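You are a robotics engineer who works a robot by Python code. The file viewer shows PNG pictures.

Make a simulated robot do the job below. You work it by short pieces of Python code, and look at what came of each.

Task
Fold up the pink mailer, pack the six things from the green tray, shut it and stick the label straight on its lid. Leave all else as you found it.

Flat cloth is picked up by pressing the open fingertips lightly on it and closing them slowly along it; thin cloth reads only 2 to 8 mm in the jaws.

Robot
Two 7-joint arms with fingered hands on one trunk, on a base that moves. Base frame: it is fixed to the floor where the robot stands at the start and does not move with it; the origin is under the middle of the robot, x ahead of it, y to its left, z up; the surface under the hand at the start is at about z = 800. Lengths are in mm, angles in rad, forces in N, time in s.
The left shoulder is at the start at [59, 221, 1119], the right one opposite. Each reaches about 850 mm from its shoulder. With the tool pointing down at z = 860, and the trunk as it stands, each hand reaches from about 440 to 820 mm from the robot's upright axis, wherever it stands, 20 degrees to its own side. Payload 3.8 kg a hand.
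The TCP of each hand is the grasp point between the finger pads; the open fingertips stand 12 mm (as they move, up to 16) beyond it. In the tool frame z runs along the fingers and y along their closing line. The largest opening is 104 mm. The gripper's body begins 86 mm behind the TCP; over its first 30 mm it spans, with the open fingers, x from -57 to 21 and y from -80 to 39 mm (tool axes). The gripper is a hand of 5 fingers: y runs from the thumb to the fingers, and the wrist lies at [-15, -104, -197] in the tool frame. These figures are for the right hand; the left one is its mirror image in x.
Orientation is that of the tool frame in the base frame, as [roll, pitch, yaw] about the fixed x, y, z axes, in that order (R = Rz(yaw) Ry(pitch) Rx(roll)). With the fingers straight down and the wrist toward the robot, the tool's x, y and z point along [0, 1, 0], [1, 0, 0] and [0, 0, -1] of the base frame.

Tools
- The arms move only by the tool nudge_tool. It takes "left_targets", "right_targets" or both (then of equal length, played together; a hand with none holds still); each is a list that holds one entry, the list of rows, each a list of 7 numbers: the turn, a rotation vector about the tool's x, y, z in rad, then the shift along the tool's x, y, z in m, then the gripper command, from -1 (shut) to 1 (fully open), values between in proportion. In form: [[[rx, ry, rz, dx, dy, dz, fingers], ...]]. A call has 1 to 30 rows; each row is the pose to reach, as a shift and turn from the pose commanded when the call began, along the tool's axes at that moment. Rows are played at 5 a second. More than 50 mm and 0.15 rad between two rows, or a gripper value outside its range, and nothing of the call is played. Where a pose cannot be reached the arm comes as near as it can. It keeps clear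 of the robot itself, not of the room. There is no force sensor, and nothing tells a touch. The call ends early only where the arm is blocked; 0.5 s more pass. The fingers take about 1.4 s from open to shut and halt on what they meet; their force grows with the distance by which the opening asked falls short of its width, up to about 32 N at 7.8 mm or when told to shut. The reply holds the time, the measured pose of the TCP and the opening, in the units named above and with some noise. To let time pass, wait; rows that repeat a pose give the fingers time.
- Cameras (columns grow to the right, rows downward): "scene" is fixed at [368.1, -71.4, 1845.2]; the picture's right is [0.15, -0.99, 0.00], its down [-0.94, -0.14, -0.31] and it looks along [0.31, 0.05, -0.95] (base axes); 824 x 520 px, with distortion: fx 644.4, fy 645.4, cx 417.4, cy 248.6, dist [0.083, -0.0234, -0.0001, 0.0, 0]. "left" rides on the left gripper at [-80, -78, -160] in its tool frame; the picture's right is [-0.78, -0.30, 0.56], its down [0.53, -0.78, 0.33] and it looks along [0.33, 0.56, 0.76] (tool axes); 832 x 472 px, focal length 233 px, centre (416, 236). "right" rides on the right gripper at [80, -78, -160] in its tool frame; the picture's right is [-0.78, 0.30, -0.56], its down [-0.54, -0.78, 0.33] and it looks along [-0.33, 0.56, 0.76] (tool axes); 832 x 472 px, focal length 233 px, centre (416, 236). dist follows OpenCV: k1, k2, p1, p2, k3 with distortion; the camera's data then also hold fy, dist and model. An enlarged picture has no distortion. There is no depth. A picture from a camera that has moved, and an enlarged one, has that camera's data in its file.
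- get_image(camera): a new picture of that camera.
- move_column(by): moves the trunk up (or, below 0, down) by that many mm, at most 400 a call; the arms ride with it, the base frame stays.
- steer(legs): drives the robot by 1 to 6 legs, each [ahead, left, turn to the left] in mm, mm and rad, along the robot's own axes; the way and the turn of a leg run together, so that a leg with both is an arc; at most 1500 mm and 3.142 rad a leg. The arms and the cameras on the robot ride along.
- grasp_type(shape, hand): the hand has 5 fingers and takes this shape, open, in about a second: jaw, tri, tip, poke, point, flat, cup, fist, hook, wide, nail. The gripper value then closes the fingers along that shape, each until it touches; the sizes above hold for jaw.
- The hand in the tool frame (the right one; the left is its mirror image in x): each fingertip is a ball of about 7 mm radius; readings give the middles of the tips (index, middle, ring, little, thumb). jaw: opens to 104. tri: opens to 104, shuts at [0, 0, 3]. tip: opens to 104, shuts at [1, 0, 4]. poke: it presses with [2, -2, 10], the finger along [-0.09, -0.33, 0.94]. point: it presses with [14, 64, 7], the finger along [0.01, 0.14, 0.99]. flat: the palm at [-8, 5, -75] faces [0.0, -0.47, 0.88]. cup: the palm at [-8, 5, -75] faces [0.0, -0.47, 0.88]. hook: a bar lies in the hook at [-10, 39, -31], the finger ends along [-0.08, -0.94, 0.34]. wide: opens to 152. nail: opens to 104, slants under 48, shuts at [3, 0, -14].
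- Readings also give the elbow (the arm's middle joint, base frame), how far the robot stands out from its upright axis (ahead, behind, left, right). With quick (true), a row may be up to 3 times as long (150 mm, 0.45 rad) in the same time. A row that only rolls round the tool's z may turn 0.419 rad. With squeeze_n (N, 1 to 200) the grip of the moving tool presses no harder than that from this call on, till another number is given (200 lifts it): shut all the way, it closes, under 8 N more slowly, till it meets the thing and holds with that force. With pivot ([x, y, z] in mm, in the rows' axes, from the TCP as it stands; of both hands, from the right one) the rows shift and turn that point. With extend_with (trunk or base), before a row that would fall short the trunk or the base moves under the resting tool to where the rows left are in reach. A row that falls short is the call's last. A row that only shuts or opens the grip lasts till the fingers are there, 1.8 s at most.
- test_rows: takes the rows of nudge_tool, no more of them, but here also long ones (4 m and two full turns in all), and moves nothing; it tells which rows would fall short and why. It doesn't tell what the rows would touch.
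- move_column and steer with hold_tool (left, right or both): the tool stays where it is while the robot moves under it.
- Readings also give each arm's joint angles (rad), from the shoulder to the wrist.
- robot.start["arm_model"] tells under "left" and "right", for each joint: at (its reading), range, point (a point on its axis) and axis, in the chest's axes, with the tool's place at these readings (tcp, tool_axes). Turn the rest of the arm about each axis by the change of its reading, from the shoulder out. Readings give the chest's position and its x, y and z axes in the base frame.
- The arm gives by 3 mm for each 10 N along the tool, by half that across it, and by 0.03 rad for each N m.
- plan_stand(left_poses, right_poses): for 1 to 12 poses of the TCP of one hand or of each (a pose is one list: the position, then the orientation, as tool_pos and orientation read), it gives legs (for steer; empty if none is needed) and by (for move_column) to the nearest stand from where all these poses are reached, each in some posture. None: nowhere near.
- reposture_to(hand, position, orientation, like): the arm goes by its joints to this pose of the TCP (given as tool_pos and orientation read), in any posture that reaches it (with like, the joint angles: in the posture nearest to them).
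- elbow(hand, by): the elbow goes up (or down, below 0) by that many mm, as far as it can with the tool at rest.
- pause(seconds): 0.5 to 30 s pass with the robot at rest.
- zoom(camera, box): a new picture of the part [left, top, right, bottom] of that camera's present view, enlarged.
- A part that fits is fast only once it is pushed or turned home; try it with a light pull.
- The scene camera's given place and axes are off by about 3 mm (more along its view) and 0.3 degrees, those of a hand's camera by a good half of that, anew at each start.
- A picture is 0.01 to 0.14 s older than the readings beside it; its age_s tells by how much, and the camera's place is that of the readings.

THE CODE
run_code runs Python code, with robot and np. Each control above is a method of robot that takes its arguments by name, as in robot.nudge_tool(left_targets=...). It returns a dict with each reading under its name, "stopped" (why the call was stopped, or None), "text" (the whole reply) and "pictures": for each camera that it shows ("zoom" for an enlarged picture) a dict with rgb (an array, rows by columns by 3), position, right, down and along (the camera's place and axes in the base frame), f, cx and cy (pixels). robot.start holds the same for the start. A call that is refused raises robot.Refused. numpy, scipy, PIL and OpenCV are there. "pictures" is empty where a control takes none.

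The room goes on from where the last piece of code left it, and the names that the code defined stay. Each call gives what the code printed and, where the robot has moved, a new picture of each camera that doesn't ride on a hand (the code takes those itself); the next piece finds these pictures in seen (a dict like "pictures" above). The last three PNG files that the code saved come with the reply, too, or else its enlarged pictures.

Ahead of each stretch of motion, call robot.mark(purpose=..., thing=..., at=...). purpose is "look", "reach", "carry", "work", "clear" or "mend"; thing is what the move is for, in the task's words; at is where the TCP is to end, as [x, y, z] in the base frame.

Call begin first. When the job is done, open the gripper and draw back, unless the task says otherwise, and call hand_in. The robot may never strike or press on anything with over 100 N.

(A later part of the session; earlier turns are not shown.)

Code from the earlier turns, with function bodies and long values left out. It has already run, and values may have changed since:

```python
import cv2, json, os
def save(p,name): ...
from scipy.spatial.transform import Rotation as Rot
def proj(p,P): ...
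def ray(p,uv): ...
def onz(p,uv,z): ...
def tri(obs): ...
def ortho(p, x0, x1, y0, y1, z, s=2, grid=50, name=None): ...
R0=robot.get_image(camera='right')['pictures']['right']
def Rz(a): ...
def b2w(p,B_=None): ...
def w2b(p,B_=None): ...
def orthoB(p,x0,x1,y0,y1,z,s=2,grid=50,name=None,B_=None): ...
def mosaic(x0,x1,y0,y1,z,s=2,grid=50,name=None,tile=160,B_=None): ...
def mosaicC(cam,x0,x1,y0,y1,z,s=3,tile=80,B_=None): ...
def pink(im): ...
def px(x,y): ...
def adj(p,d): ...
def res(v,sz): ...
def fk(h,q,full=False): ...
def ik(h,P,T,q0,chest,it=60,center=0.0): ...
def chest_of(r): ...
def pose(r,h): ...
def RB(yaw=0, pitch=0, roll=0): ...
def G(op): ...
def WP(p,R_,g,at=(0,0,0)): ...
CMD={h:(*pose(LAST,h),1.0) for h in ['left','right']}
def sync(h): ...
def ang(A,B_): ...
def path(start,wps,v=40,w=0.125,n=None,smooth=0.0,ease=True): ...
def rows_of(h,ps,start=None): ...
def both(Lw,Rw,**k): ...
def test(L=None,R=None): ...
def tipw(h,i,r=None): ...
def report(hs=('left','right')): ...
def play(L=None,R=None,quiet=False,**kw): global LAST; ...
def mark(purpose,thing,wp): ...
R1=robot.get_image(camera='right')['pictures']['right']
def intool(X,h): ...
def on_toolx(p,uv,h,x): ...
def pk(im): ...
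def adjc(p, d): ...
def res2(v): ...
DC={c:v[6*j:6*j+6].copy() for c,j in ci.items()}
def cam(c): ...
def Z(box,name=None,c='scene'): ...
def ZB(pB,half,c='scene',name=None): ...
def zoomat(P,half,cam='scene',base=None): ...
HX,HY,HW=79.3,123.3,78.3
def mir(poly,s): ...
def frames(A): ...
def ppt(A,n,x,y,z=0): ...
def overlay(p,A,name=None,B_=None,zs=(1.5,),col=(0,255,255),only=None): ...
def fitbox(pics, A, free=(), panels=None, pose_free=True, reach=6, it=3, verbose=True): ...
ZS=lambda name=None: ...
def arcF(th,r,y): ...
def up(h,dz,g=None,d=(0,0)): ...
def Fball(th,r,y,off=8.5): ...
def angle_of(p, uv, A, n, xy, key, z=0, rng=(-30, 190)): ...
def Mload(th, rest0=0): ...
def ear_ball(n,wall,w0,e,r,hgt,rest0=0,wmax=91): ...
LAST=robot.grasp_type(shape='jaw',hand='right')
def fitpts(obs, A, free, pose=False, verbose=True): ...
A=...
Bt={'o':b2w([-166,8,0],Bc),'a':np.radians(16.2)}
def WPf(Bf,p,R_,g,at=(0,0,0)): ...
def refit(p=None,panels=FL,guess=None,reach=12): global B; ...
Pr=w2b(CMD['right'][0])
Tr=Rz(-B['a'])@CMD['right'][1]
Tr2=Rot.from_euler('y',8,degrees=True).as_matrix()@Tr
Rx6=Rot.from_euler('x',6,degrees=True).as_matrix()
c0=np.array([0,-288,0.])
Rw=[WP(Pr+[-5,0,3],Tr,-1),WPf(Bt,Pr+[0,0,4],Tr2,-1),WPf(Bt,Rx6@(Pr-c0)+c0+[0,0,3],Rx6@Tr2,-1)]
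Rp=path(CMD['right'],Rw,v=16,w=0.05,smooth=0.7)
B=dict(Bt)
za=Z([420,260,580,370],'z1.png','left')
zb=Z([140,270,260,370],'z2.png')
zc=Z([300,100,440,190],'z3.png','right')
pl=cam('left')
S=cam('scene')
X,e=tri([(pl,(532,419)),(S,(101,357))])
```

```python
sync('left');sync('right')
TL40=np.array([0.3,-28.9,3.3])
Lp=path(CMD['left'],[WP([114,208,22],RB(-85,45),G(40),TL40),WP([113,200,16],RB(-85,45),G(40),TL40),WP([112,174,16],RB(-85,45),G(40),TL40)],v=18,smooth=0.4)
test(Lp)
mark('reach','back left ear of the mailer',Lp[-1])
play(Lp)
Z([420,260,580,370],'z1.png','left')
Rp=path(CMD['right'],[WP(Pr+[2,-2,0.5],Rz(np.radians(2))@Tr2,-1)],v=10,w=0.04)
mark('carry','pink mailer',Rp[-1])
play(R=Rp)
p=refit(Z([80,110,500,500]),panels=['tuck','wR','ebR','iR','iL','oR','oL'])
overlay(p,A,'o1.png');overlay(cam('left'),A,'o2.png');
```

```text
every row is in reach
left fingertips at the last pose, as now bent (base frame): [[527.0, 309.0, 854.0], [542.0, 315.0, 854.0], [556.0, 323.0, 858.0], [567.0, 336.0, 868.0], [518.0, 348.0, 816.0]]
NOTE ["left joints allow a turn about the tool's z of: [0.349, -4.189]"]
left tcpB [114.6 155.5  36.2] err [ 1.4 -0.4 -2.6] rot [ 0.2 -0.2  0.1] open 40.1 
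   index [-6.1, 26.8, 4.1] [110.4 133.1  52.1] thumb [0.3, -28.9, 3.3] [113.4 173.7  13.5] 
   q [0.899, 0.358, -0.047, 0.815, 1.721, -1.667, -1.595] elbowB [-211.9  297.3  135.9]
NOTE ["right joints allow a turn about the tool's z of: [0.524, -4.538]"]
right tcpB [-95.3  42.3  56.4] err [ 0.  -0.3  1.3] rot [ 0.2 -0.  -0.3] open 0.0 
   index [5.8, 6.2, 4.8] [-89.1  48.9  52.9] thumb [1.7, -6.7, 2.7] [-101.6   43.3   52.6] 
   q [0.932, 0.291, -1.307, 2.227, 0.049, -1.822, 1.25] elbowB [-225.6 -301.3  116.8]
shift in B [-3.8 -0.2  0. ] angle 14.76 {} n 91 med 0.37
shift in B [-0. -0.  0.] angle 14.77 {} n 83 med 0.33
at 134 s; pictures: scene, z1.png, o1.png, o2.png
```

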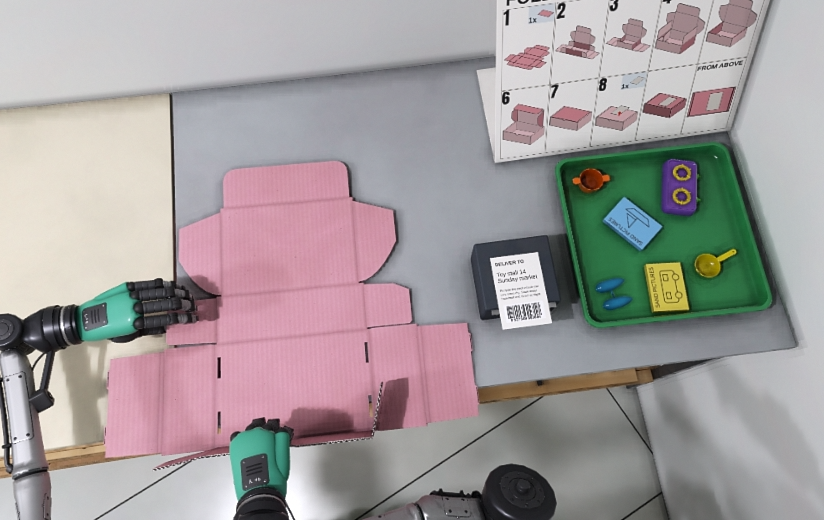

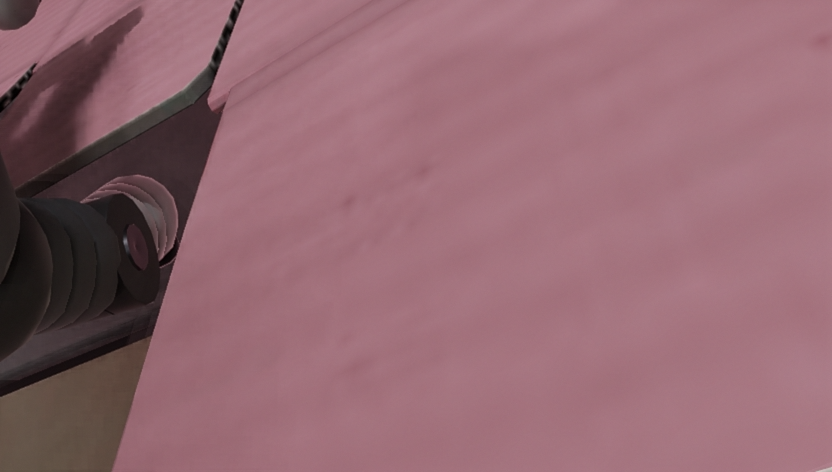

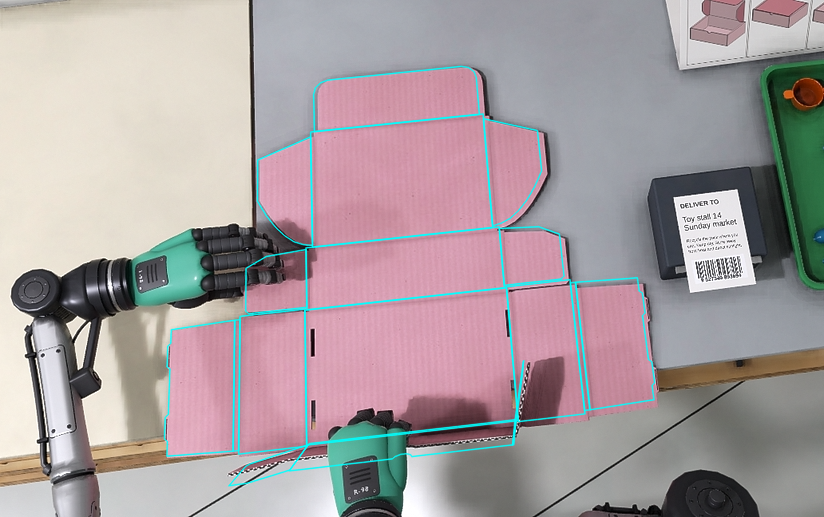

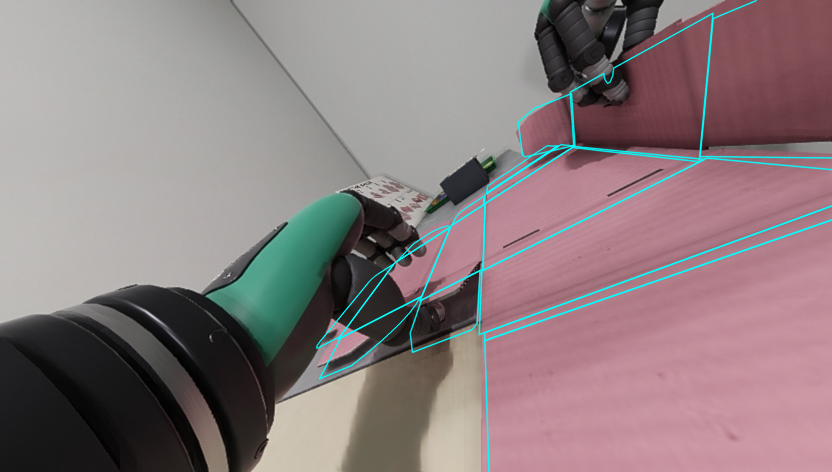

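```python
sync('right')
Rw=[up('right',4,G(45)),up('right',48,G(70),d=(-5,0)),WP([-5,-48,98],RB(0,0),1),WP([-5,-50,18],RB(0,0),1)]
Rp=path(CMD['right'],Rw,v=28,smooth=0.4)
Rp+=path(Rp[-1],[WP([-5,-50,5.5],RB(0,0),1)],n=3)
test(R=Rp)
mark('reach','pink mailer',Rp[-1])
play(R=Rp)
p=refit(Z([80,110,500,500]),panels=['tuck','iR','iL','oR','oL'])
overlay(p,A,'o1.png');overlay(cam('left'),A,'o2.png');overlay(cam('right'),A,'o3.png');
```

```text
every row is in reach
right fingertips at the last pose, as now bent (base frame): [[467.0, 106.0, 800.0], [471.0, 89.0, 802.0], [473.0, 72.0, 806.0], [475.0, 58.0, 818.0], [457.0, 98.0, 802.0]]
NOTE ["right joints allow a turn about the tool's z of: [0.524, -4.014]"]
right tcpB [ -4.  -50.5  12.6] err [ 1.  -0.5  7.1] rot [-0.1 -1.4 -0.1] open 95.6 
   index [6.1, 59.5, 3.4] [ 55.6 -44.5  10.6] thumb [1.1, -59.7, 1.6] [-63.7 -49.3   9.6] 
   q [0.857, 0.468, -1.051, 2.047, 0.239, -1.642, 1.114] elbowB [-233.9 -356.7  119.5]
shift in B [-5.  -5.1  0. ] angle 14.0 {} n 165 med 0.76
shift in B [0.1 1.2 0. ] angle 13.96 {} n 130 med 0.47
at 141 s; pictures: scene, o1.png, o2.png, o3.png
```

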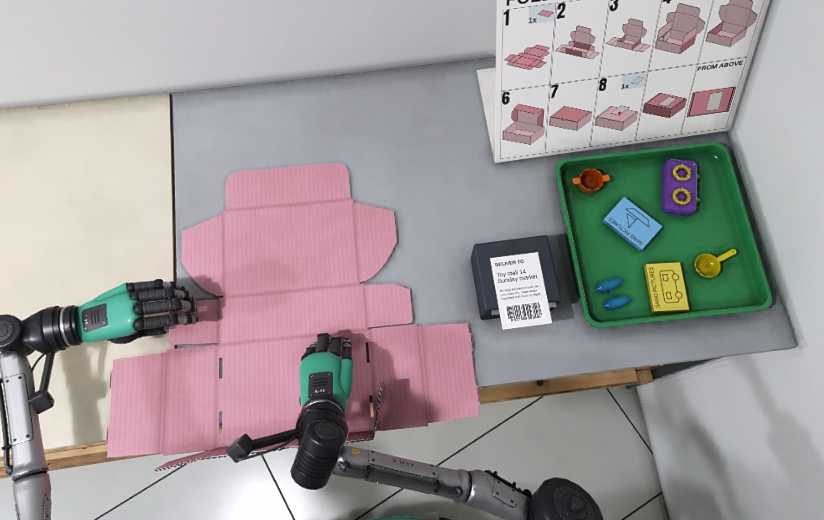

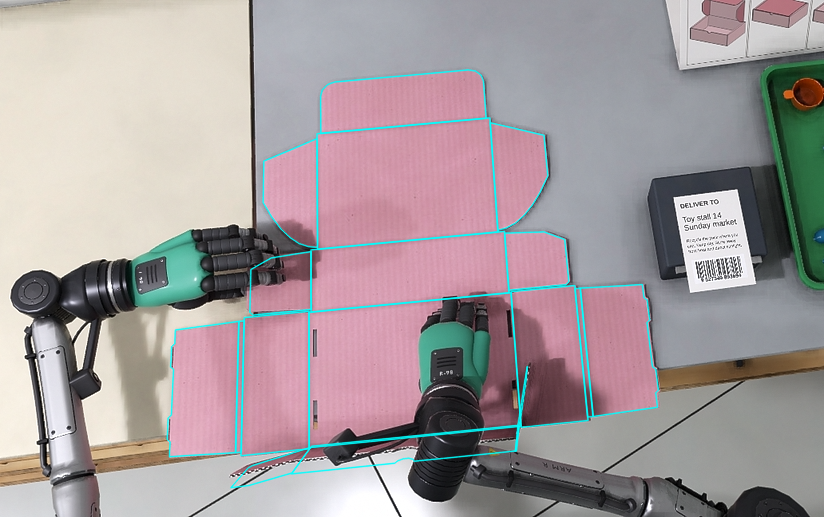

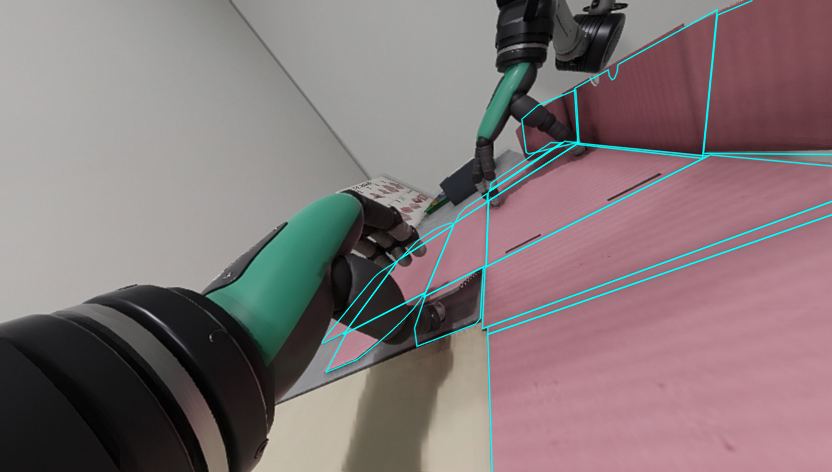

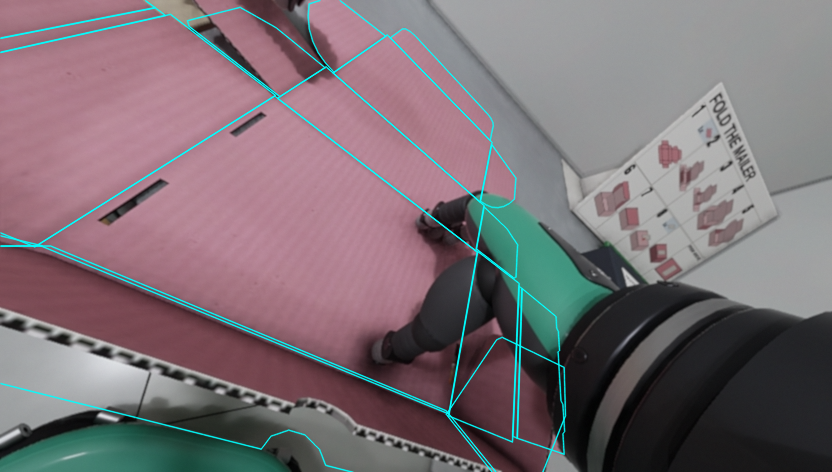

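```python
A['front']=79
def RY(rho): return Rot.from_euler('y',-rho,degrees=True).as_matrix()
def Eball(e,r=52,x=123):
    t=np.radians(e);return [x,120.8+r*np.cos(t)+8.5*np.sin(t),1.5+r*np.sin(t)-8.5*np.cos(t)]
sync('left');print(w2b(tipw('left',4)))
Lw=[WP(Eball(e,np.interp(e,[25,90],[55,53])),RY(np.interp(e,[25,142],[0,-6]))@RB(-90,np.interp(e,[25,60,110],[42,22,0])),G(40),TL40) for e in list(range(28,141,8))+[142]]
Lp=path(CMD['left'],Lw,v=16,w=0.1)
Lw2=[WP(Eball(e,np.interp(e,[90,142],[45,53])),RY(np.interp(e,[90,142],[-10,-6]))@RB(-90,0),G(40),TL40) for e in (132,120,108,98)]+[WP([123,120.8,50],RY(-10)@RB(-90,0),G(8))]
Lp2=path(Lp[-1],Lw2,v=14)
test(Lp+Lp2)
mark('work','back left ear of the mailer',Lp[-1])
play(Lp);pr1=cam('right')
mark('reach','back left ear of the mailer',Lp2[-1])
play(Lp2+[(*Lp2[-1][:2],-1.0)])
overlay(pr1,{**A,'ebL':142},'o1.png',only=['ebL','back'])
overlay(ZB([120,121,40],90,'left'),{**A,'ebL':90},'o2.png',only=['ebL','back'])
overlay(ZB([120,121,40],110,'right'),{**A,'ebL':90},'o3.png',only=['ebL','back']);
```

```text
[113.2 183.3  14.8]
every row is in reach
left fingertips at the last pose, as now bent (base frame): [[542.0, 263.0, 848.0], [558.0, 267.0, 844.0], [574.0, 270.0, 846.0], [591.0, 274.0, 856.0], [535.0, 318.0, 847.0]]
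NOTE ["left joints allow a turn about the tool's z of: [0.349, -2.967]"]
left tcpB [123.5  54.5  43.9] err [ 0.5 -0.8 -0.2] rot [0.2 0.1 0.1] open 38.6 
   index [-6.1, 26.8, 4.1] [117.   27.7  40.4] thumb [-0.3, -27.1, 2.9] [122.9  81.6  41.1] 
   q [1.206, 0.199, -0.574, 0.904, 1.244, -1.651, -1.141] elbowB [-156.4  237.2  190.7]
NOTE ["left joints allow a turn about the tool's z of: [0.175, -2.443]"]
left tcpB [124.1 120.7  49.4] err [ 1.1 -0.1 -0.6] rot [ 0.  0. -0.] open 0.4 
   index [-6.3, 4.0, 3.3] [117.3 116.7  47.2] thumb [-0.9, -6.4, 2.5] [122.8 127.1  47.1] 
   q [1.264, 0.262, -0.539, 0.771, 1.276, -1.754, -1.241] elbowB [-155.3  257.2  208.5]
at 152 s; pictures: scene, o1.png, o2.png, o3.png
```

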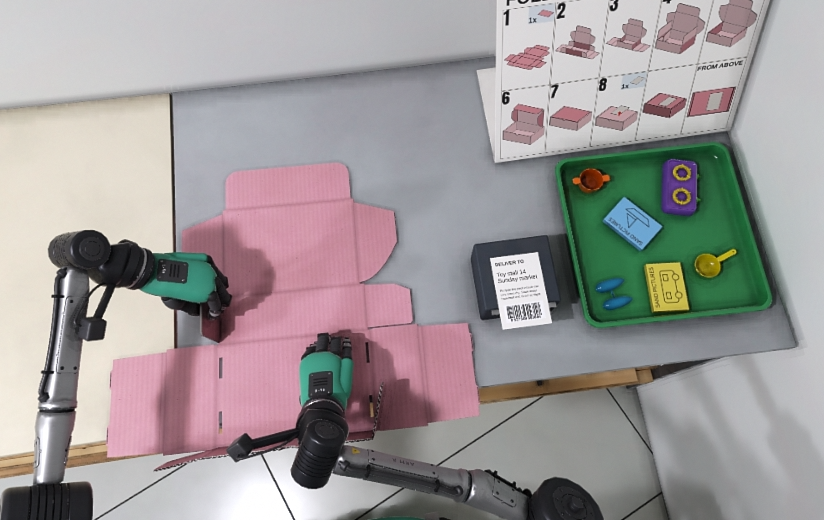

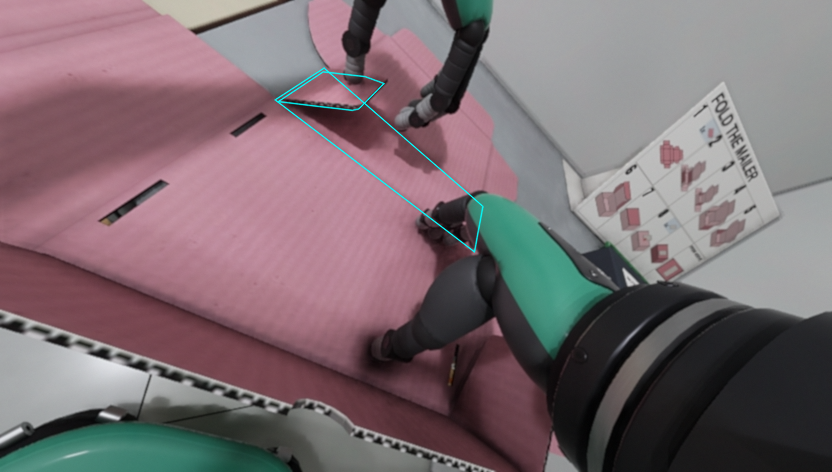

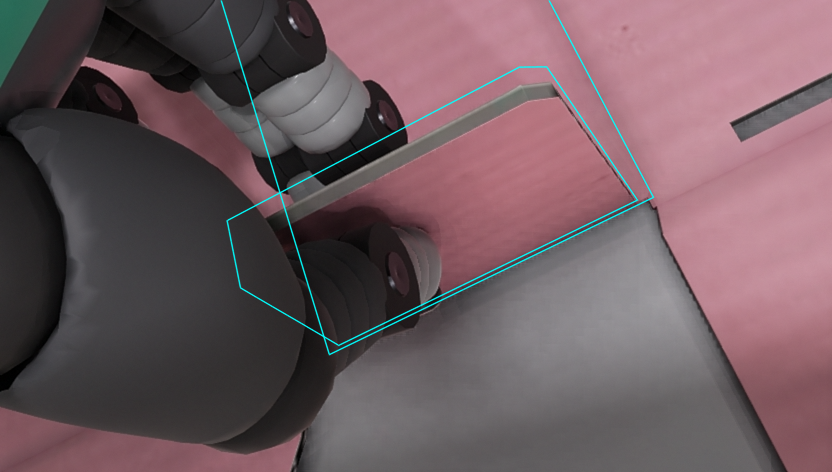

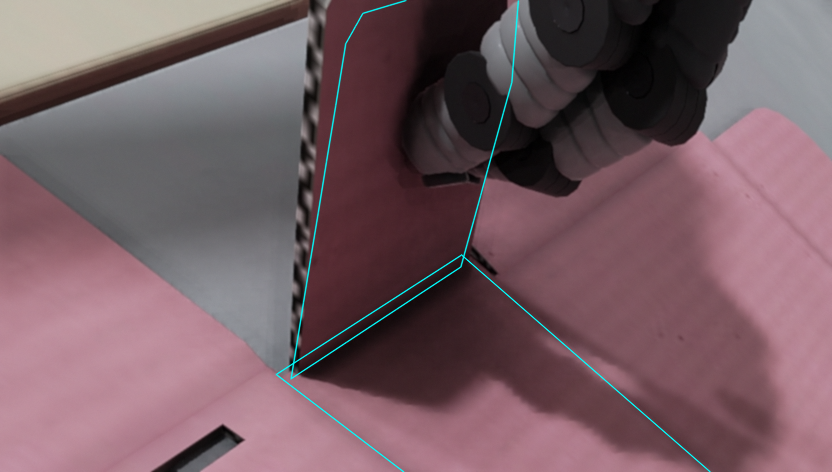

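```python
sync('left')
TP=np.array([0,0,3.]);t0=w2b(CMD['left'][0]+CMD['left'][1]@TP);print(t0)
hb=np.array([HX,t0[1],1.5])
def backpose(th,dz=0): return WP(RY(th)@(t0-hb)+hb+[0,0,dz],RY(np.interp(th,[0,90],[-10,41]))@RB(-90,0),-1,TP)
print(w2b(backpose(88)[0]))
Lp=path(CMD['left'],[backpose(th) for th in range(4,89,4)],n=18)
test(Lp)
mark('work','back wall of the mailer',Lp[-1])
play(Lp)
A.update(back=88,ebL=90)
p=Z([80,110,500,500]);fitbox([p],A,panels=['iR','iL','oR','oL'])
overlay(p,A,'o1.png');overlay(cam('left'),A,'o2.png');overlay(cam('right'),A,'o3.png');
```

```text
[123.6 120.7  46.4]
[ 34.  120.7  49.6]
every row is in reach
left fingertips at the last pose, as now bent (base frame): [[454.0, 264.0, 845.0], [468.0, 267.0, 856.0], [476.0, 269.0, 868.0], [480.0, 273.0, 888.0], [454.0, 276.0, 849.0]]
NOTE ["left joints allow a turn about the tool's z of: [3.665, -1.222]"]
left tcpB [ 33.7 121.4  65.6] err [-0.3  0.6 16. ] rot [-0.2 -1.  -0.1] open 0.0 
   index [-6.1, 5.8, 2.7] [ 30.8 115.6  59.6] thumb [0.3, -6.0, 2.7] [ 35.7 127.4  63.7] 
   q [0.367, 0.714, -0.26, 2.14, 1.07, -1.105, -1.236] elbowB [-347.8  375.2  103.7]
shift in B [-18.6   3.8   0. ] angle 21.64 {} n 11 med 0.38
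at 161 s; pictures: scene, o1.png, o2.png, o3.png
```

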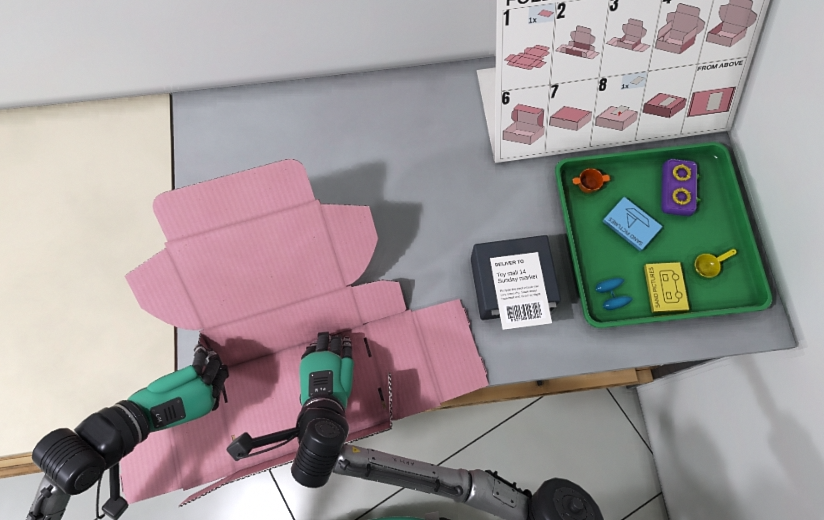

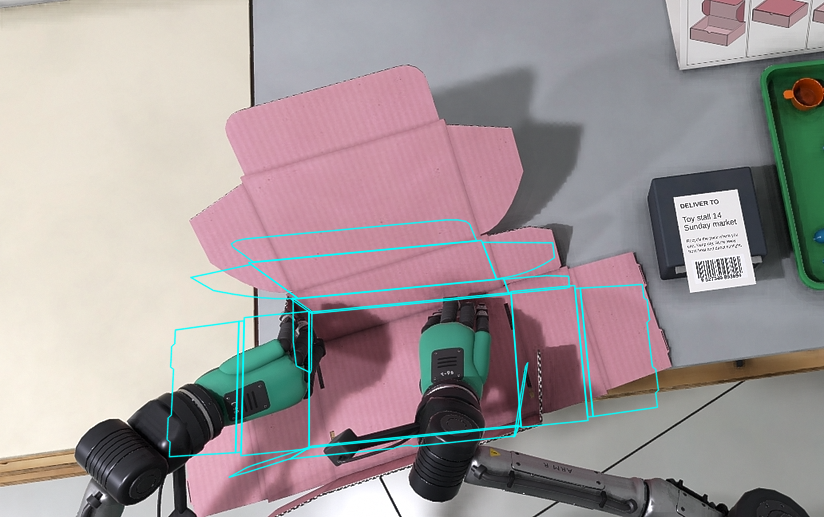

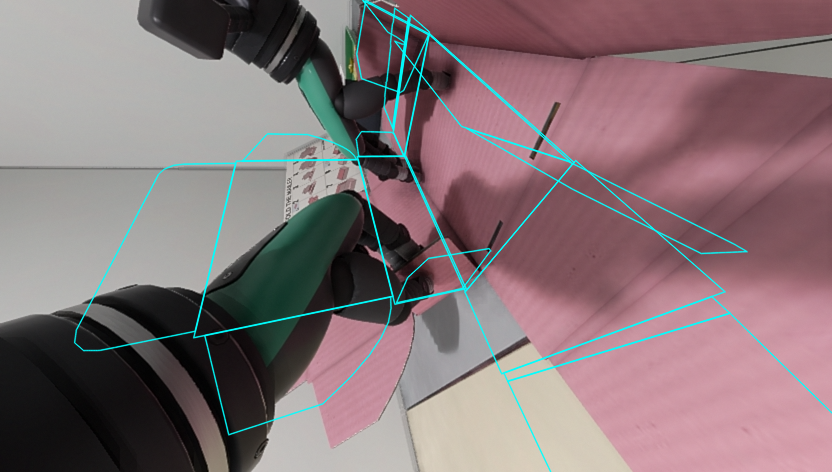

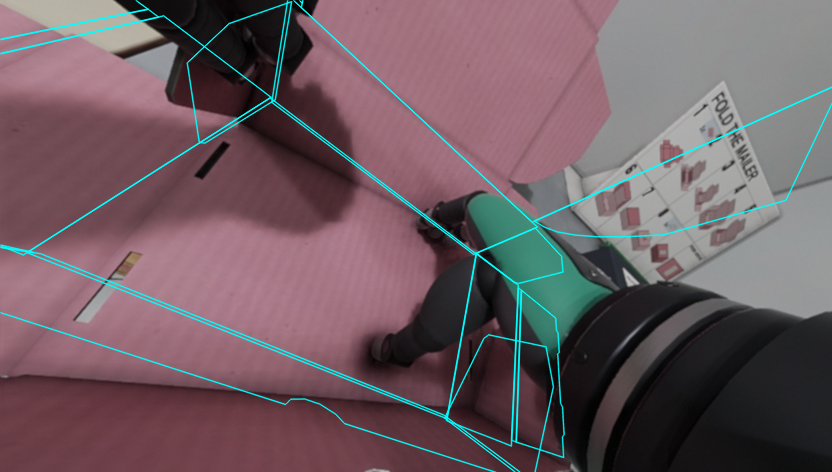

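```python
ps=Z([80,110,500,500]);pl=cam('left');pr=cam('right');Bb=dict(B)
obs=[(ps,(634,253),'iR',(73.5,-284.5,1.5)),(ps,(668,366),'iR',(-73.5,-284.5,1.5)),(ps,(196,517),'iL',(-73.5,284.5,1.5)),
(ps,(444,120),'lid',(312.8,-112.7,1.5)),(ps,(243,177),'lid',(312.8,112.7,1.5)),(ps,(511,128),'wR',(281.5,-181.2,1.5)),(ps,(190,219),'wL',(281.5,181.2,1.5)),(ps,(552,229),'ebR',(139.7,-195,1.5))]
A2,B2=fitpts(obs[:2]+obs[3:],{**A,'back':55,'lid':-5},['back','lid'],pose=True)
B=B2;A=A2
overlay(ps,A,'o1.png');overlay(pl,A,'o2.png');overlay(pr,A,'o3.png');report()
```

```text
{'back': 47.1, 'lid': -0.9} shift [-13.6 -12.7   0. ] 25.34 res [-2.6 -0.9  2.8  1.4  1.  -0.4 -1.7 -0.4  1.  -0.1  0.1 -0.1 -0.8  0.3 -0.1 -0.2  0.4]
left tcpB [ 72.8 122.1  65.6] err [-0.2  0.7 16. ] rot [-0.4 -1.  -0.1] open 0.0 
   index [-6.1, 5.8, 2.7] [ 68.9 116.9  59.6] thumb [0.3, -6.0, 2.7] [ 75.9 127.6  63.7] 
   q [0.367, 0.714, -0.26, 2.14, 1.07, -1.105, -1.236] elbowB [-251.   446.2  103.7]
right tcpB [  7.3 -36.1  12.1] err [-0.1 -0.5  6.6] rot [-0.3 -1.2  0.1] open 92.1 
   index [6.1, 59.5, 3.4] [ 67.  -40.9  10. ] thumb [1.6, -55.1, -0.3] [-46.6 -24.5  11.2] 
   q [0.857, 0.468, -1.049, 2.042, 0.244, -1.639, 1.11] elbowB [-274.2 -298.1  116.1]
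at 163 s; pictures: o1.png, o2.png, o3.png
```

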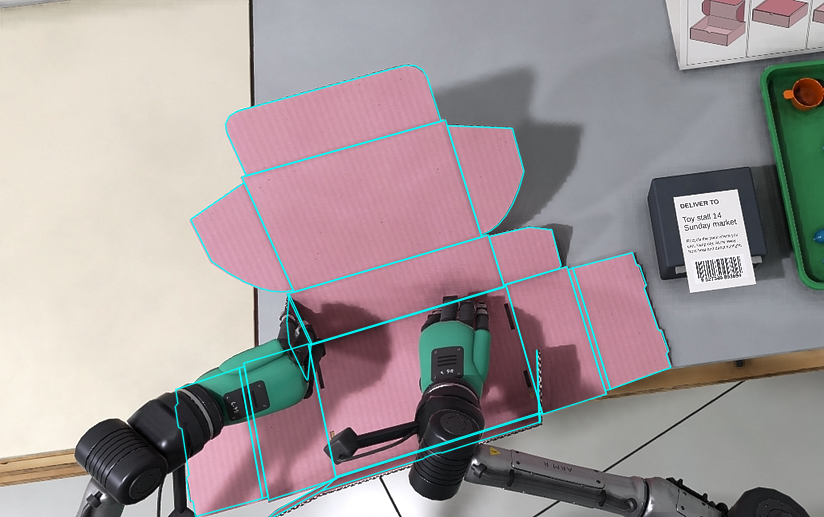

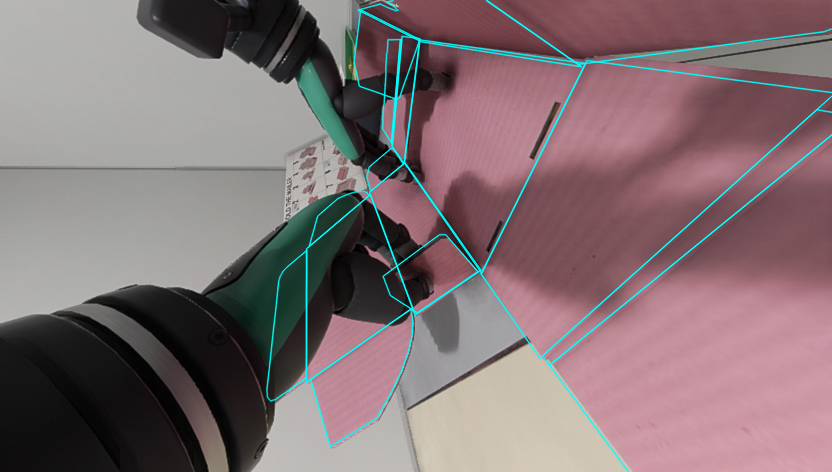

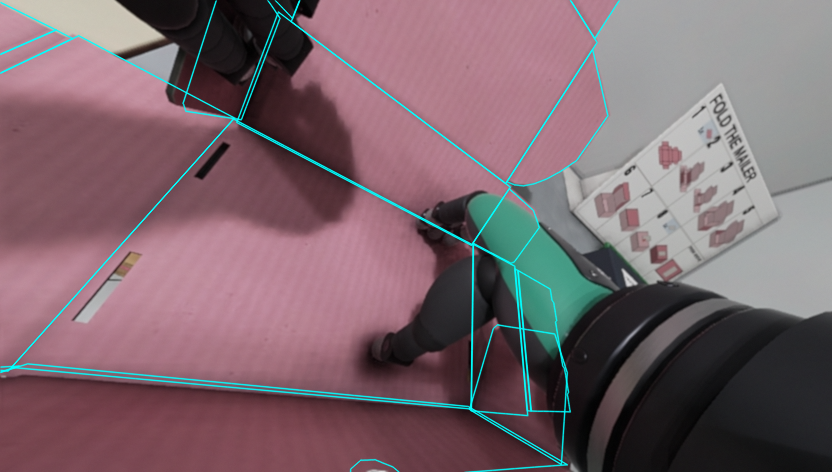

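```python
Pl,Tl=pose(LAST,'left');t0=w2b(Pl+Tl@TP);T0=Rz(-B['a'])@CMD['left'][1];print(t0)
Lp=path(CMD['left'],[WP(t0+[0,0,-2.5],T0,-1,TP)],n=4)
Rp=path(CMD['right'],[up('right',11),WP([-9,-35,17],RB(0,0),1)],n=6,smooth=0.1)+[WP([-9,-35,10],RB(0,0),1),WP([-9,-35,5],RB(0,0),1)]
mark('mend','back wall of the mailer',Rp[-1])
play(Lp,Rp)
def obsfit(free=('back','lid')):
    global A,B
    ps=Z([80,110,500,500])
    B,A=fitbox([ps],A,free=list(free),panels=['iR','oR','iL','tuck','wL','wR','lid','ebR'],reach=8,it=4)
    return ps
ps=obsfit();overlay(ps,A,'o1.png');
```

```text
[ 74.7 121.7  63.3]
NOTE ["left joints allow a turn about the tool's z of: [3.665, -1.222]", "right joints allow a turn about the tool's z of: [0.698, -4.014]"]
left tcpB [ 71.6 121.7  66.7] err [-1.2 -0.4  3.6] rot [-0.1  0.4 -0.1] open 0.0 
   index [-7.1, 5.6, 3.6] [ 67.4 116.8  59.4] thumb [-1.2, -6.0, 2.1] [ 73.2 127.4  64.3] 
   q [0.384, 0.717, -0.262, 2.136, 1.086, -1.136, -1.215] elbowB [-247.3  448.9  107. ]
right tcpB [ -8.5 -36.2  12. ] err [ 0.5 -1.2  7. ] rot [-0.3 -1.4  0.1] open 100.9 
   index [6.1, 59.5, 3.4] [ 51.1 -30.   10. ] thumb [-0.1, -60.2, 1.5] [-68.6 -36.4   9. ] 
   q [0.829, 0.555, -1.04, 2.128, 0.316, -1.532, 0.976] elbowB [-288.9 -318.3  121.1]
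shift in B [-7.5 -3.4  0. ] angle 26.91 {'back': np.float64(40.4), 'lid': np.float64(-2.9)} n 155 med 0.23
at 165 s; pictures: scene, o1.png
```

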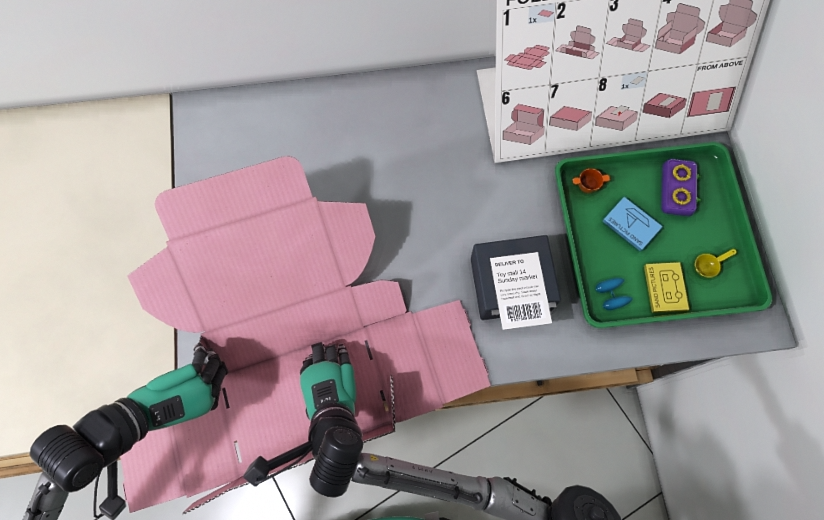

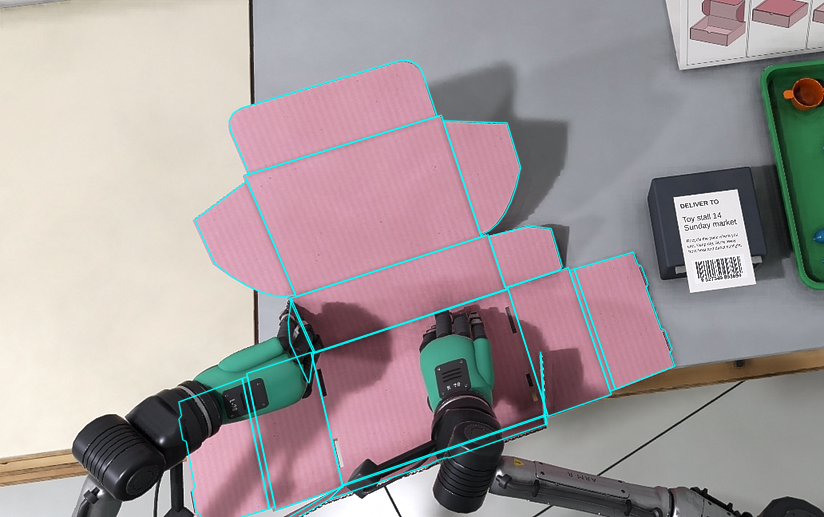

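```python
report()
Pl,Tl=pose(LAST,'left');t0=w2b(Pl+Tl@TP);T0=Rz(-B['a'])@CMD['left'][1];print('pinch',t0)
hb=np.array([HX,t0[1],1.5]);t1=RY(-10)@(t0-hb)+hb;T1=RY(-10)@T0
Pq=w2b(CMD['right'][0]);Tq=Rz(-B['a'])@CMD['right'][1];print(Pq,w2b(tipw('right',4)))
dx=-70.0-w2b(tipw('right',4))[0]
Lp=path(CMD['left'],[WP(t1+[0,0,-0.5],T1,-1,TP)],n=5)
Rp=[CMD['right']]*3+path(CMD['right'],[WP([Pq[0]+dx*0.3,Pq[1],15.5],Tq,1)],n=2)
def between(Ba,Bb_,u): return {'o':Ba['o']*(1-u)+Bb_['o']*u,'a':Ba['a']*(1-u)+Bb_['a']*u}
Bg={'o':Bt['o'].copy(),'a':np.radians(15.5)}
print('move',w2b(Bg['o']))
Lw=[WPf(between(B,Bg,u),t1+[0,0,0.5],T1,-1,TP) for u in (0.25,0.5,0.75,1)]
Rw=[WPf(between(B,Bg,u),[Pq[0]+dx*min(1,0.3+2*u),Pq[1],15.5],Tq,1) for u in (0.25,0.5,0.75,1)]
Lp+=path(Lp[-1],Lw,n=8);Rp+=path(Rp[-1],Rw,n=8)
test(Lp,Rp)
mark('mend','pink mailer',Lp[-1])
play(Lp,Rp)
B=dict(Bg);A['back']=30
ps=obsfit();ps=obsfit();overlay(ps,A,'o1.png');
```

```text
left tcpB [ 82.5 122.8  66.7] err [-1.2 -0.4  3.6] rot [-0.1  0.4 -0.1] open 0.0 
   index [-7.1, 5.6, 3.6] [ 78.1 118.   59.4] thumb [-1.2, -6.0, 2.1] [ 84.2 128.5  64.3] 
   q [0.384, 0.717, -0.262, 2.136, 1.086, -1.136, -1.215] elbowB [-227.4  458.6  107. ]
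right tcpB [ -1.9 -32.8  12. ] err [ 0.5 -1.2  7. ] rot [-0.3 -1.4  0.1] open 100.9 
   index [6.1, 59.5, 3.4] [ 57.8 -28.2  10. ] thumb [-0.1, -60.2, 1.5] [-62.  -31.3   9. ] 
   q [0.829, 0.555, -1.04, 2.128, 0.316, -1.532, 0.976] elbowB [-289.9 -307.1  121.1]
pinch [ 84.3 122.4  64.4]
[ -2.4 -31.6   5. ] [-62.  -31.3   9. ]
move [33.1 14.7  0. ]
every row is in reach
left fingertips at the last pose, as now bent (base frame): [[512.0, 287.0, 860.0], [528.0, 290.0, 871.0], [538.0, 292.0, 881.0], [547.0, 294.0, 899.0], [515.0, 299.0, 864.0]]
right fingertips at the last pose, as now bent (base frame): [[513.0, 137.0, 812.0], [517.0, 120.0, 812.0], [521.0, 104.0, 815.0], [524.0, 89.0, 834.0], [399.0, 102.0, 813.0]]
NOTE ["left joints allow a turn about the tool's z of: [2.269, -2.094]", "right joints allow a turn about the tool's z of: [0.524, -4.014]"]
left tcpB [149.4 117.7  65.1] err [ 0.1  1.2 -0.5] rot [ 0.   0.3 -0.1] open 0.0 
   index [-7.1, 5.6, 3.6] [143.1 114.2  58.7] thumb [-1.2, -6.0, 2.1] [151.9 123.1  62.4] 
   q [0.761, 0.593, -0.37, 1.653, 1.361, -1.382, -1.492] elbowB [-152.1  409.1  127.8]
right tcpB [ 17.  -13.5  15.5] err [0.3 0.7 0. ] rot [ 0.1  0.  -0.1] open 101.7 
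   index [6.1, 59.5, 3.4] [ 76.3 -21.1  12.1] thumb [0.3, -59.7, 1.2] [-41.1   0.3  14.3] 
   q [0.881, 0.4, -1.065, 2.009, 0.244, -1.693, 1.133] elbowB [-262.6 -269.2  116.8]
shift in B [-1.9  0.6  0. ] angle 15.83 {'back': np.float64(31.5), 'lid': np.float64(-3.2)} n 177 med 0.44
shift in B [-0.  0.  0.] angle 15.83 {'back': np.float64(31.5), 'lid': np.float64(-3.2)} n 174 med 0.43
at 169 s; pictures: scene, o1.png
```

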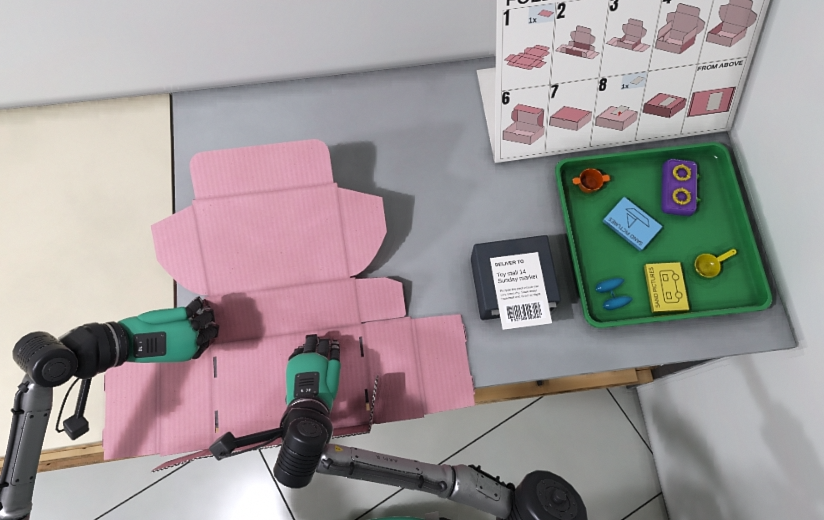

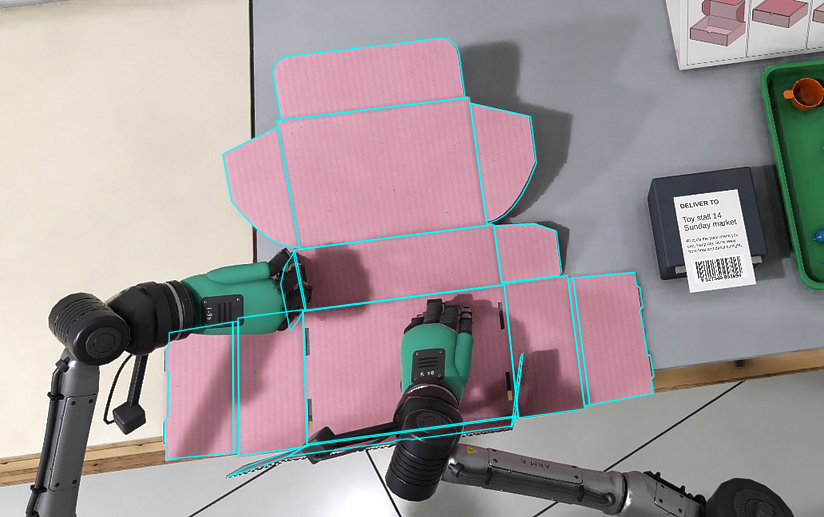

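```python
report()
R0c=adjc(R0,DC['right']);R1c=adjc(R1,DC['right'])
zs_=Z([465,225,575,340],'z1.png')
def crop(p,box,k=5,name=None):
    x0,y0,x1,y1=box;q=dict(p);q['rgb']=cv2.resize(p['rgb'][y0:y1,x0:x1],None,fx=k,fy=k,interpolation=cv2.INTER_CUBIC)
    q['f']=p['f']*k;q['cx']=(p['cx']-x0+0.5)*k-0.5;q['cy']=(p['cy']-y0+0.5)*k-0.5
    if 'fy' in p: q['fy']=p['fy']*k
    if name: save(q,name)
    return q
c0=crop(R0c,(390,230,530,370),5,'z2.png')
zl_=ZB([130,-380,50],60,'left','z3.png')
```

```text
left tcpB [ 96.3 122.8  65.1] err [-0.1  1.2 -0.5] rot [-0.   0.3 -0.1] open 0.0 
   index [-7.1, 5.6, 3.6] [ 90.7 118.1  58.7] thumb [-1.2, -6.0, 2.1] [ 97.6 128.5  62.4] 
   q [0.761, 0.593, -0.37, 1.653, 1.361, -1.382, -1.492] elbowB [-255.7  350.7  127.8]
right tcpB [ -8.5 -31.5  15.5] err [0.2 0.7 0. ] rot [ 0.1  0.  -0.1] open 101.7 
   index [6.1, 59.5, 3.4] [ 51.2 -27.5  12.1] thumb [0.3, -59.7, 1.2] [-68.1 -29.1  14.3] 
   q [0.881, 0.4, -1.065, 2.009, 0.244, -1.693, 1.133] elbowB [-233.7 -336.1  116.8]
at 169 s; pictures: z1.png, z2.png, z3.png
```

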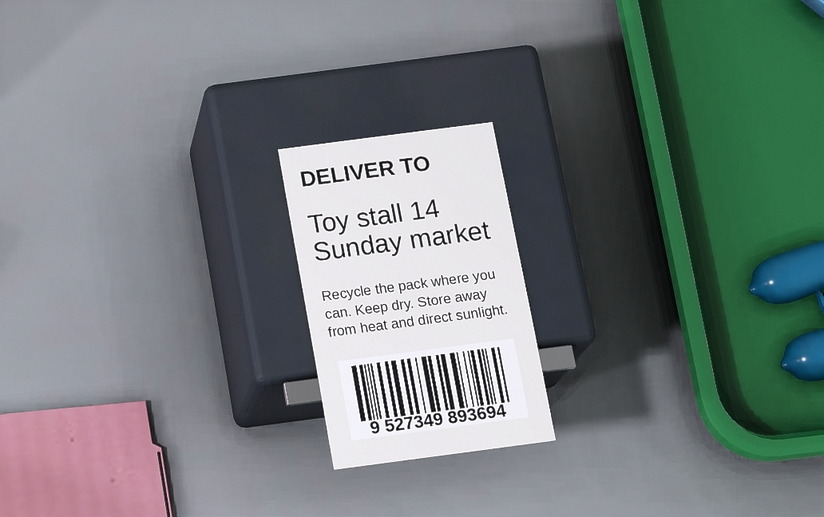

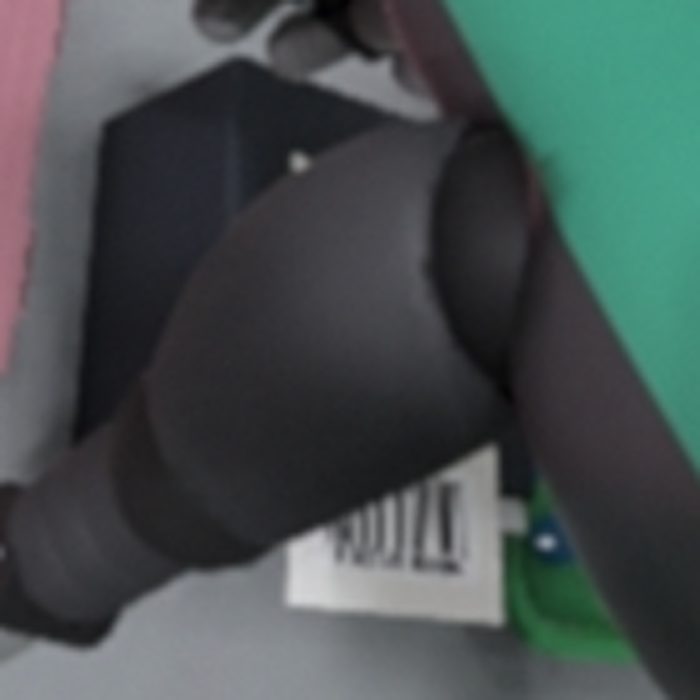

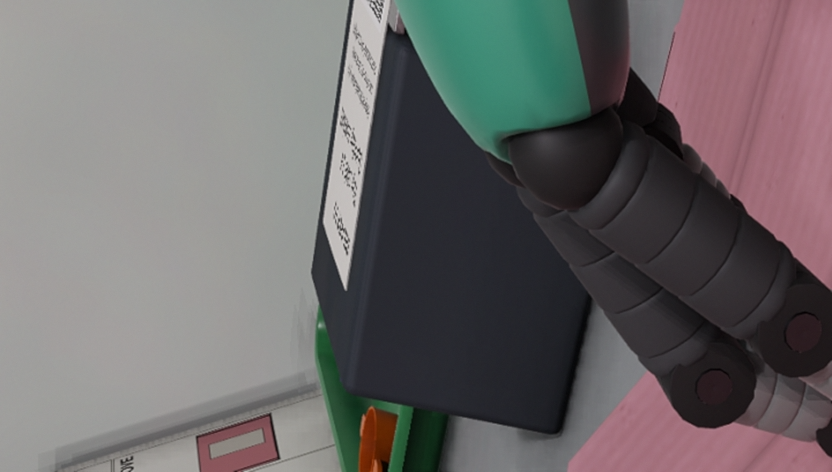

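```python
LB={}
for n,o in {'BL':[(zs_,(278,149)),(zl_,(346,290)),(c0,(295,155))],'BR':[(zs_,(493,122)),(zl_,(323,223))],'FL':[(zs_,(333,470)),(c0,(287,604))],'FR':[(zs_,(555,440)),(c0,(503,626))],'disp top BL':[(zs_,(210,88)),(zl_,(352,390)),(c0,(238,62))]}.items():
    X,e=tri(o);LB[n]=X;print(n,w2b(X),e)
```

```text
BL [ 141.1 -337.1   77.1] [0.7 0.4 0.7]
BR [ 141.3 -413.2   76.7] [0.9 0.9]
FL [  25.8 -336.5   77.7] [0.3 0.3]
FR [  25.7 -412.5   78.7] [0. 0.]
disp top BL [ 166.9 -317.9   73.2] [0.6 0.8 1.2]
at 169 s; pictures: none, as the robot has not moved
```

```python
sync('right')
TR44=np.array([0.2,-30.8,3.]);th=A['back']
def wallpt(th,a,y,n): return RY(th)@np.array([a,0,n])+np.array([HX,y,1.5])
Re=RY(th)@RB(90,28)
Rw=[up('right',88,G(90)),WP(wallpt(th,48,-216,55),RY(20)@RB(75,24),G(50),TR44),WP(wallpt(th,48,-214,-14),Re,G(44),TR44),WP(wallpt(th,48,-183,-14),Re,G(44),TR44)]
Rp=path(CMD['right'],Rw,v=26,smooth=0.35)
test(R=Rp);print(len(Rp))
q=LAST['right_joint angles'];ch=chest_of(LAST)
for ps_ in Rp[::2]+Rp[-1:]:
    q,e1,e2,pts=ik('right',ps_[0],ps_[1],q,ch);print(w2b(ps_[0]),'wrist',w2b(pts[5]),'elbow',w2b(pts[3]),'cam',w2b(ps_[0]+ps_[1]@[80,-78,-160]),q.round(2).tolist(),round(e1,1))
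```

```text
every row is in reach
right fingertips at the last pose, as now bent (base frame): [[582.0, 77.0, 847.0], [596.0, 82.0, 855.0], [609.0, 84.0, 867.0], [616.0, 76.0, 889.0], [643.0, -16.0, 804.0]]
22
[ -8.5 -31.5  23.3] wrist [-113.3  -43.   220.5] elbow [-231.2 -333.3  118.9] cam [-83.5  51.  183.4] [0.89, 0.4, -1.06, 2.02, 0.25, -1.71, 1.13] 0.1
[ -8.5 -31.5  70.1] wrist [-113.3  -43.   267.4] elbow [-215.1 -325.4  131.9] cam [-83.5  51.  230.2] [0.96, 0.36, -1.0, 2.06, 0.32, -1.82, 1.1] 0.0
[ -3.2 -39.7 102.7] wrist [-113.5  -59.1  296.3] elbow [-209.1 -334.8  143.6] cam [-89.3  36.9 260.2] [1.0, 0.39, -0.95, 2.1, 0.38, -1.81, 1.03] 0.0
[ 12.7 -64.5 100.7] wrist [-110.1 -110.2  282.1] elbow [-234.  -384.6  148.4] cam [-103.3  -10.6  248.2] [0.95, 0.58, -0.9, 2.17, 0.45, -1.54, 0.84] 0.1
[ 28.6 -89.4  98.7] wrist [ -99.4 -163.2  266.8] elbow [-263.6 -428.2  160.6] cam [-110.5  -63.9  233.1] [0.89, 0.76, -0.84, 2.19, 0.57, -1.23, 0.61] 0.1
[  44.5 -114.3   96.6] wrist [ -81.1 -216.3  251.1] elbow [-289.4 -461.5  180.5] cam [-109.8 -121.2  215.8] [0.85, 0.91, -0.8, 2.14, 0.79, -0.91, 0.31] 0.0
[  60.5 -139.2   94.5] wrist [ -55.5 -268.1  235.8] elbow [-303.6 -482.5  204.4] cam [-100.1 -180.7  197.3] [0.88, 1.03, -0.84, 2.03, 1.18, -0.65, -0.17] 0.0
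[  76.4 -164.1   92.4] wrist [ -23.2 -317.2  221.8] elbow [-305.4 -486.6  211.3] cam [ -81.2 -240.5  178.4] [0.9, 1.06, -0.84, 1.86, 1.75, -0.61, -0.89] 0.2
[  92.5 -187.6   88.2] wrist [  15.3 -360.4  207.5] elbow [-294.3 -472.1  193.6] cam [ -53.2 -297.2  157.9] [0.87, 0.96, -0.73, 1.63, 2.07, -0.84, -1.43] 0.0
[ 110.2 -188.8   49.6] wrist [  49.6 -370.6  165. ] elbow [-271.7 -443.   171. ] cam [ -21.4 -322.4  103.5] [0.88, 0.81, -0.71, 1.39, 2.12, -1.03, -1.82] 0.0
[ 118.8 -165.    29.3] wrist [  66.4 -349.8  144. ] elbow [-254.9 -420.6  160.9] cam [  -4.1 -308.9   76.8] [0.91, 0.72, -0.74, 1.29, 2.09, -1.08, -1.96] 0.0
[ 118.8 -157.2   29.3] wrist [  66.3 -342.   144. ] elbow [-253.6 -418.5  159.9] cam [  -4.1 -301.2   76.8] [0.91, 0.71, -0.75, 1.29, 2.09, -1.07, -1.94] 0.1
at 169 s; pictures: scene
```

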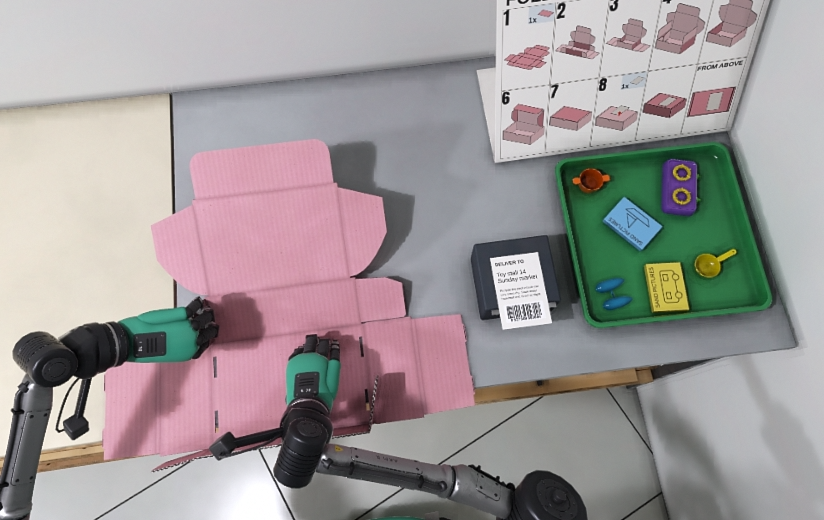

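```python
Re=RY(th)@RB(82,25)
Rw=[up('right',88,G(90)),WP(wallpt(th,46,-212,55),RY(20)@RB(70,22),G(50),TR44),WP(wallpt(th,47,-211,-13),Re,G(44),TR44),WP(wallpt(th,49,-182,-13),Re,G(44),TR44)]
Rp=path(CMD['right'],Rw,v=26,smooth=0.3)
mark('reach','back right ear of the mailer',Rp[-1])
play(R=Rp)
ZB([120,-185,20],80,'right','z1.png')
ps=obsfit(['back']);overlay(ps,A,'o1.png');
```

```text
NOTE ["right joints allow a turn about the tool's z of: [0.873, -2.094]"]
right tcpB [ 122.7 -157.1   30.6] err [-0.3 -1.4 -0.8] rot [-0.4  0.2  0.3] open 45.5 
   index [6.1, 28.5, 3.4] [ 116.  -129.2   36.9] thumb [0.1, -33.0, 2.2] [ 127.6 -185.8   15. ] 
   q [0.819, 0.731, -0.684, 1.415, 2.009, -0.909, -1.813] elbowB [-272.3 -425.1  152.3]
shift in B [0.4 4.4 0. ] angle 15.43 {'back': np.float64(31.1)} n 155 med 0.25
at 174 s; pictures: scene, z1.png, o1.png
```

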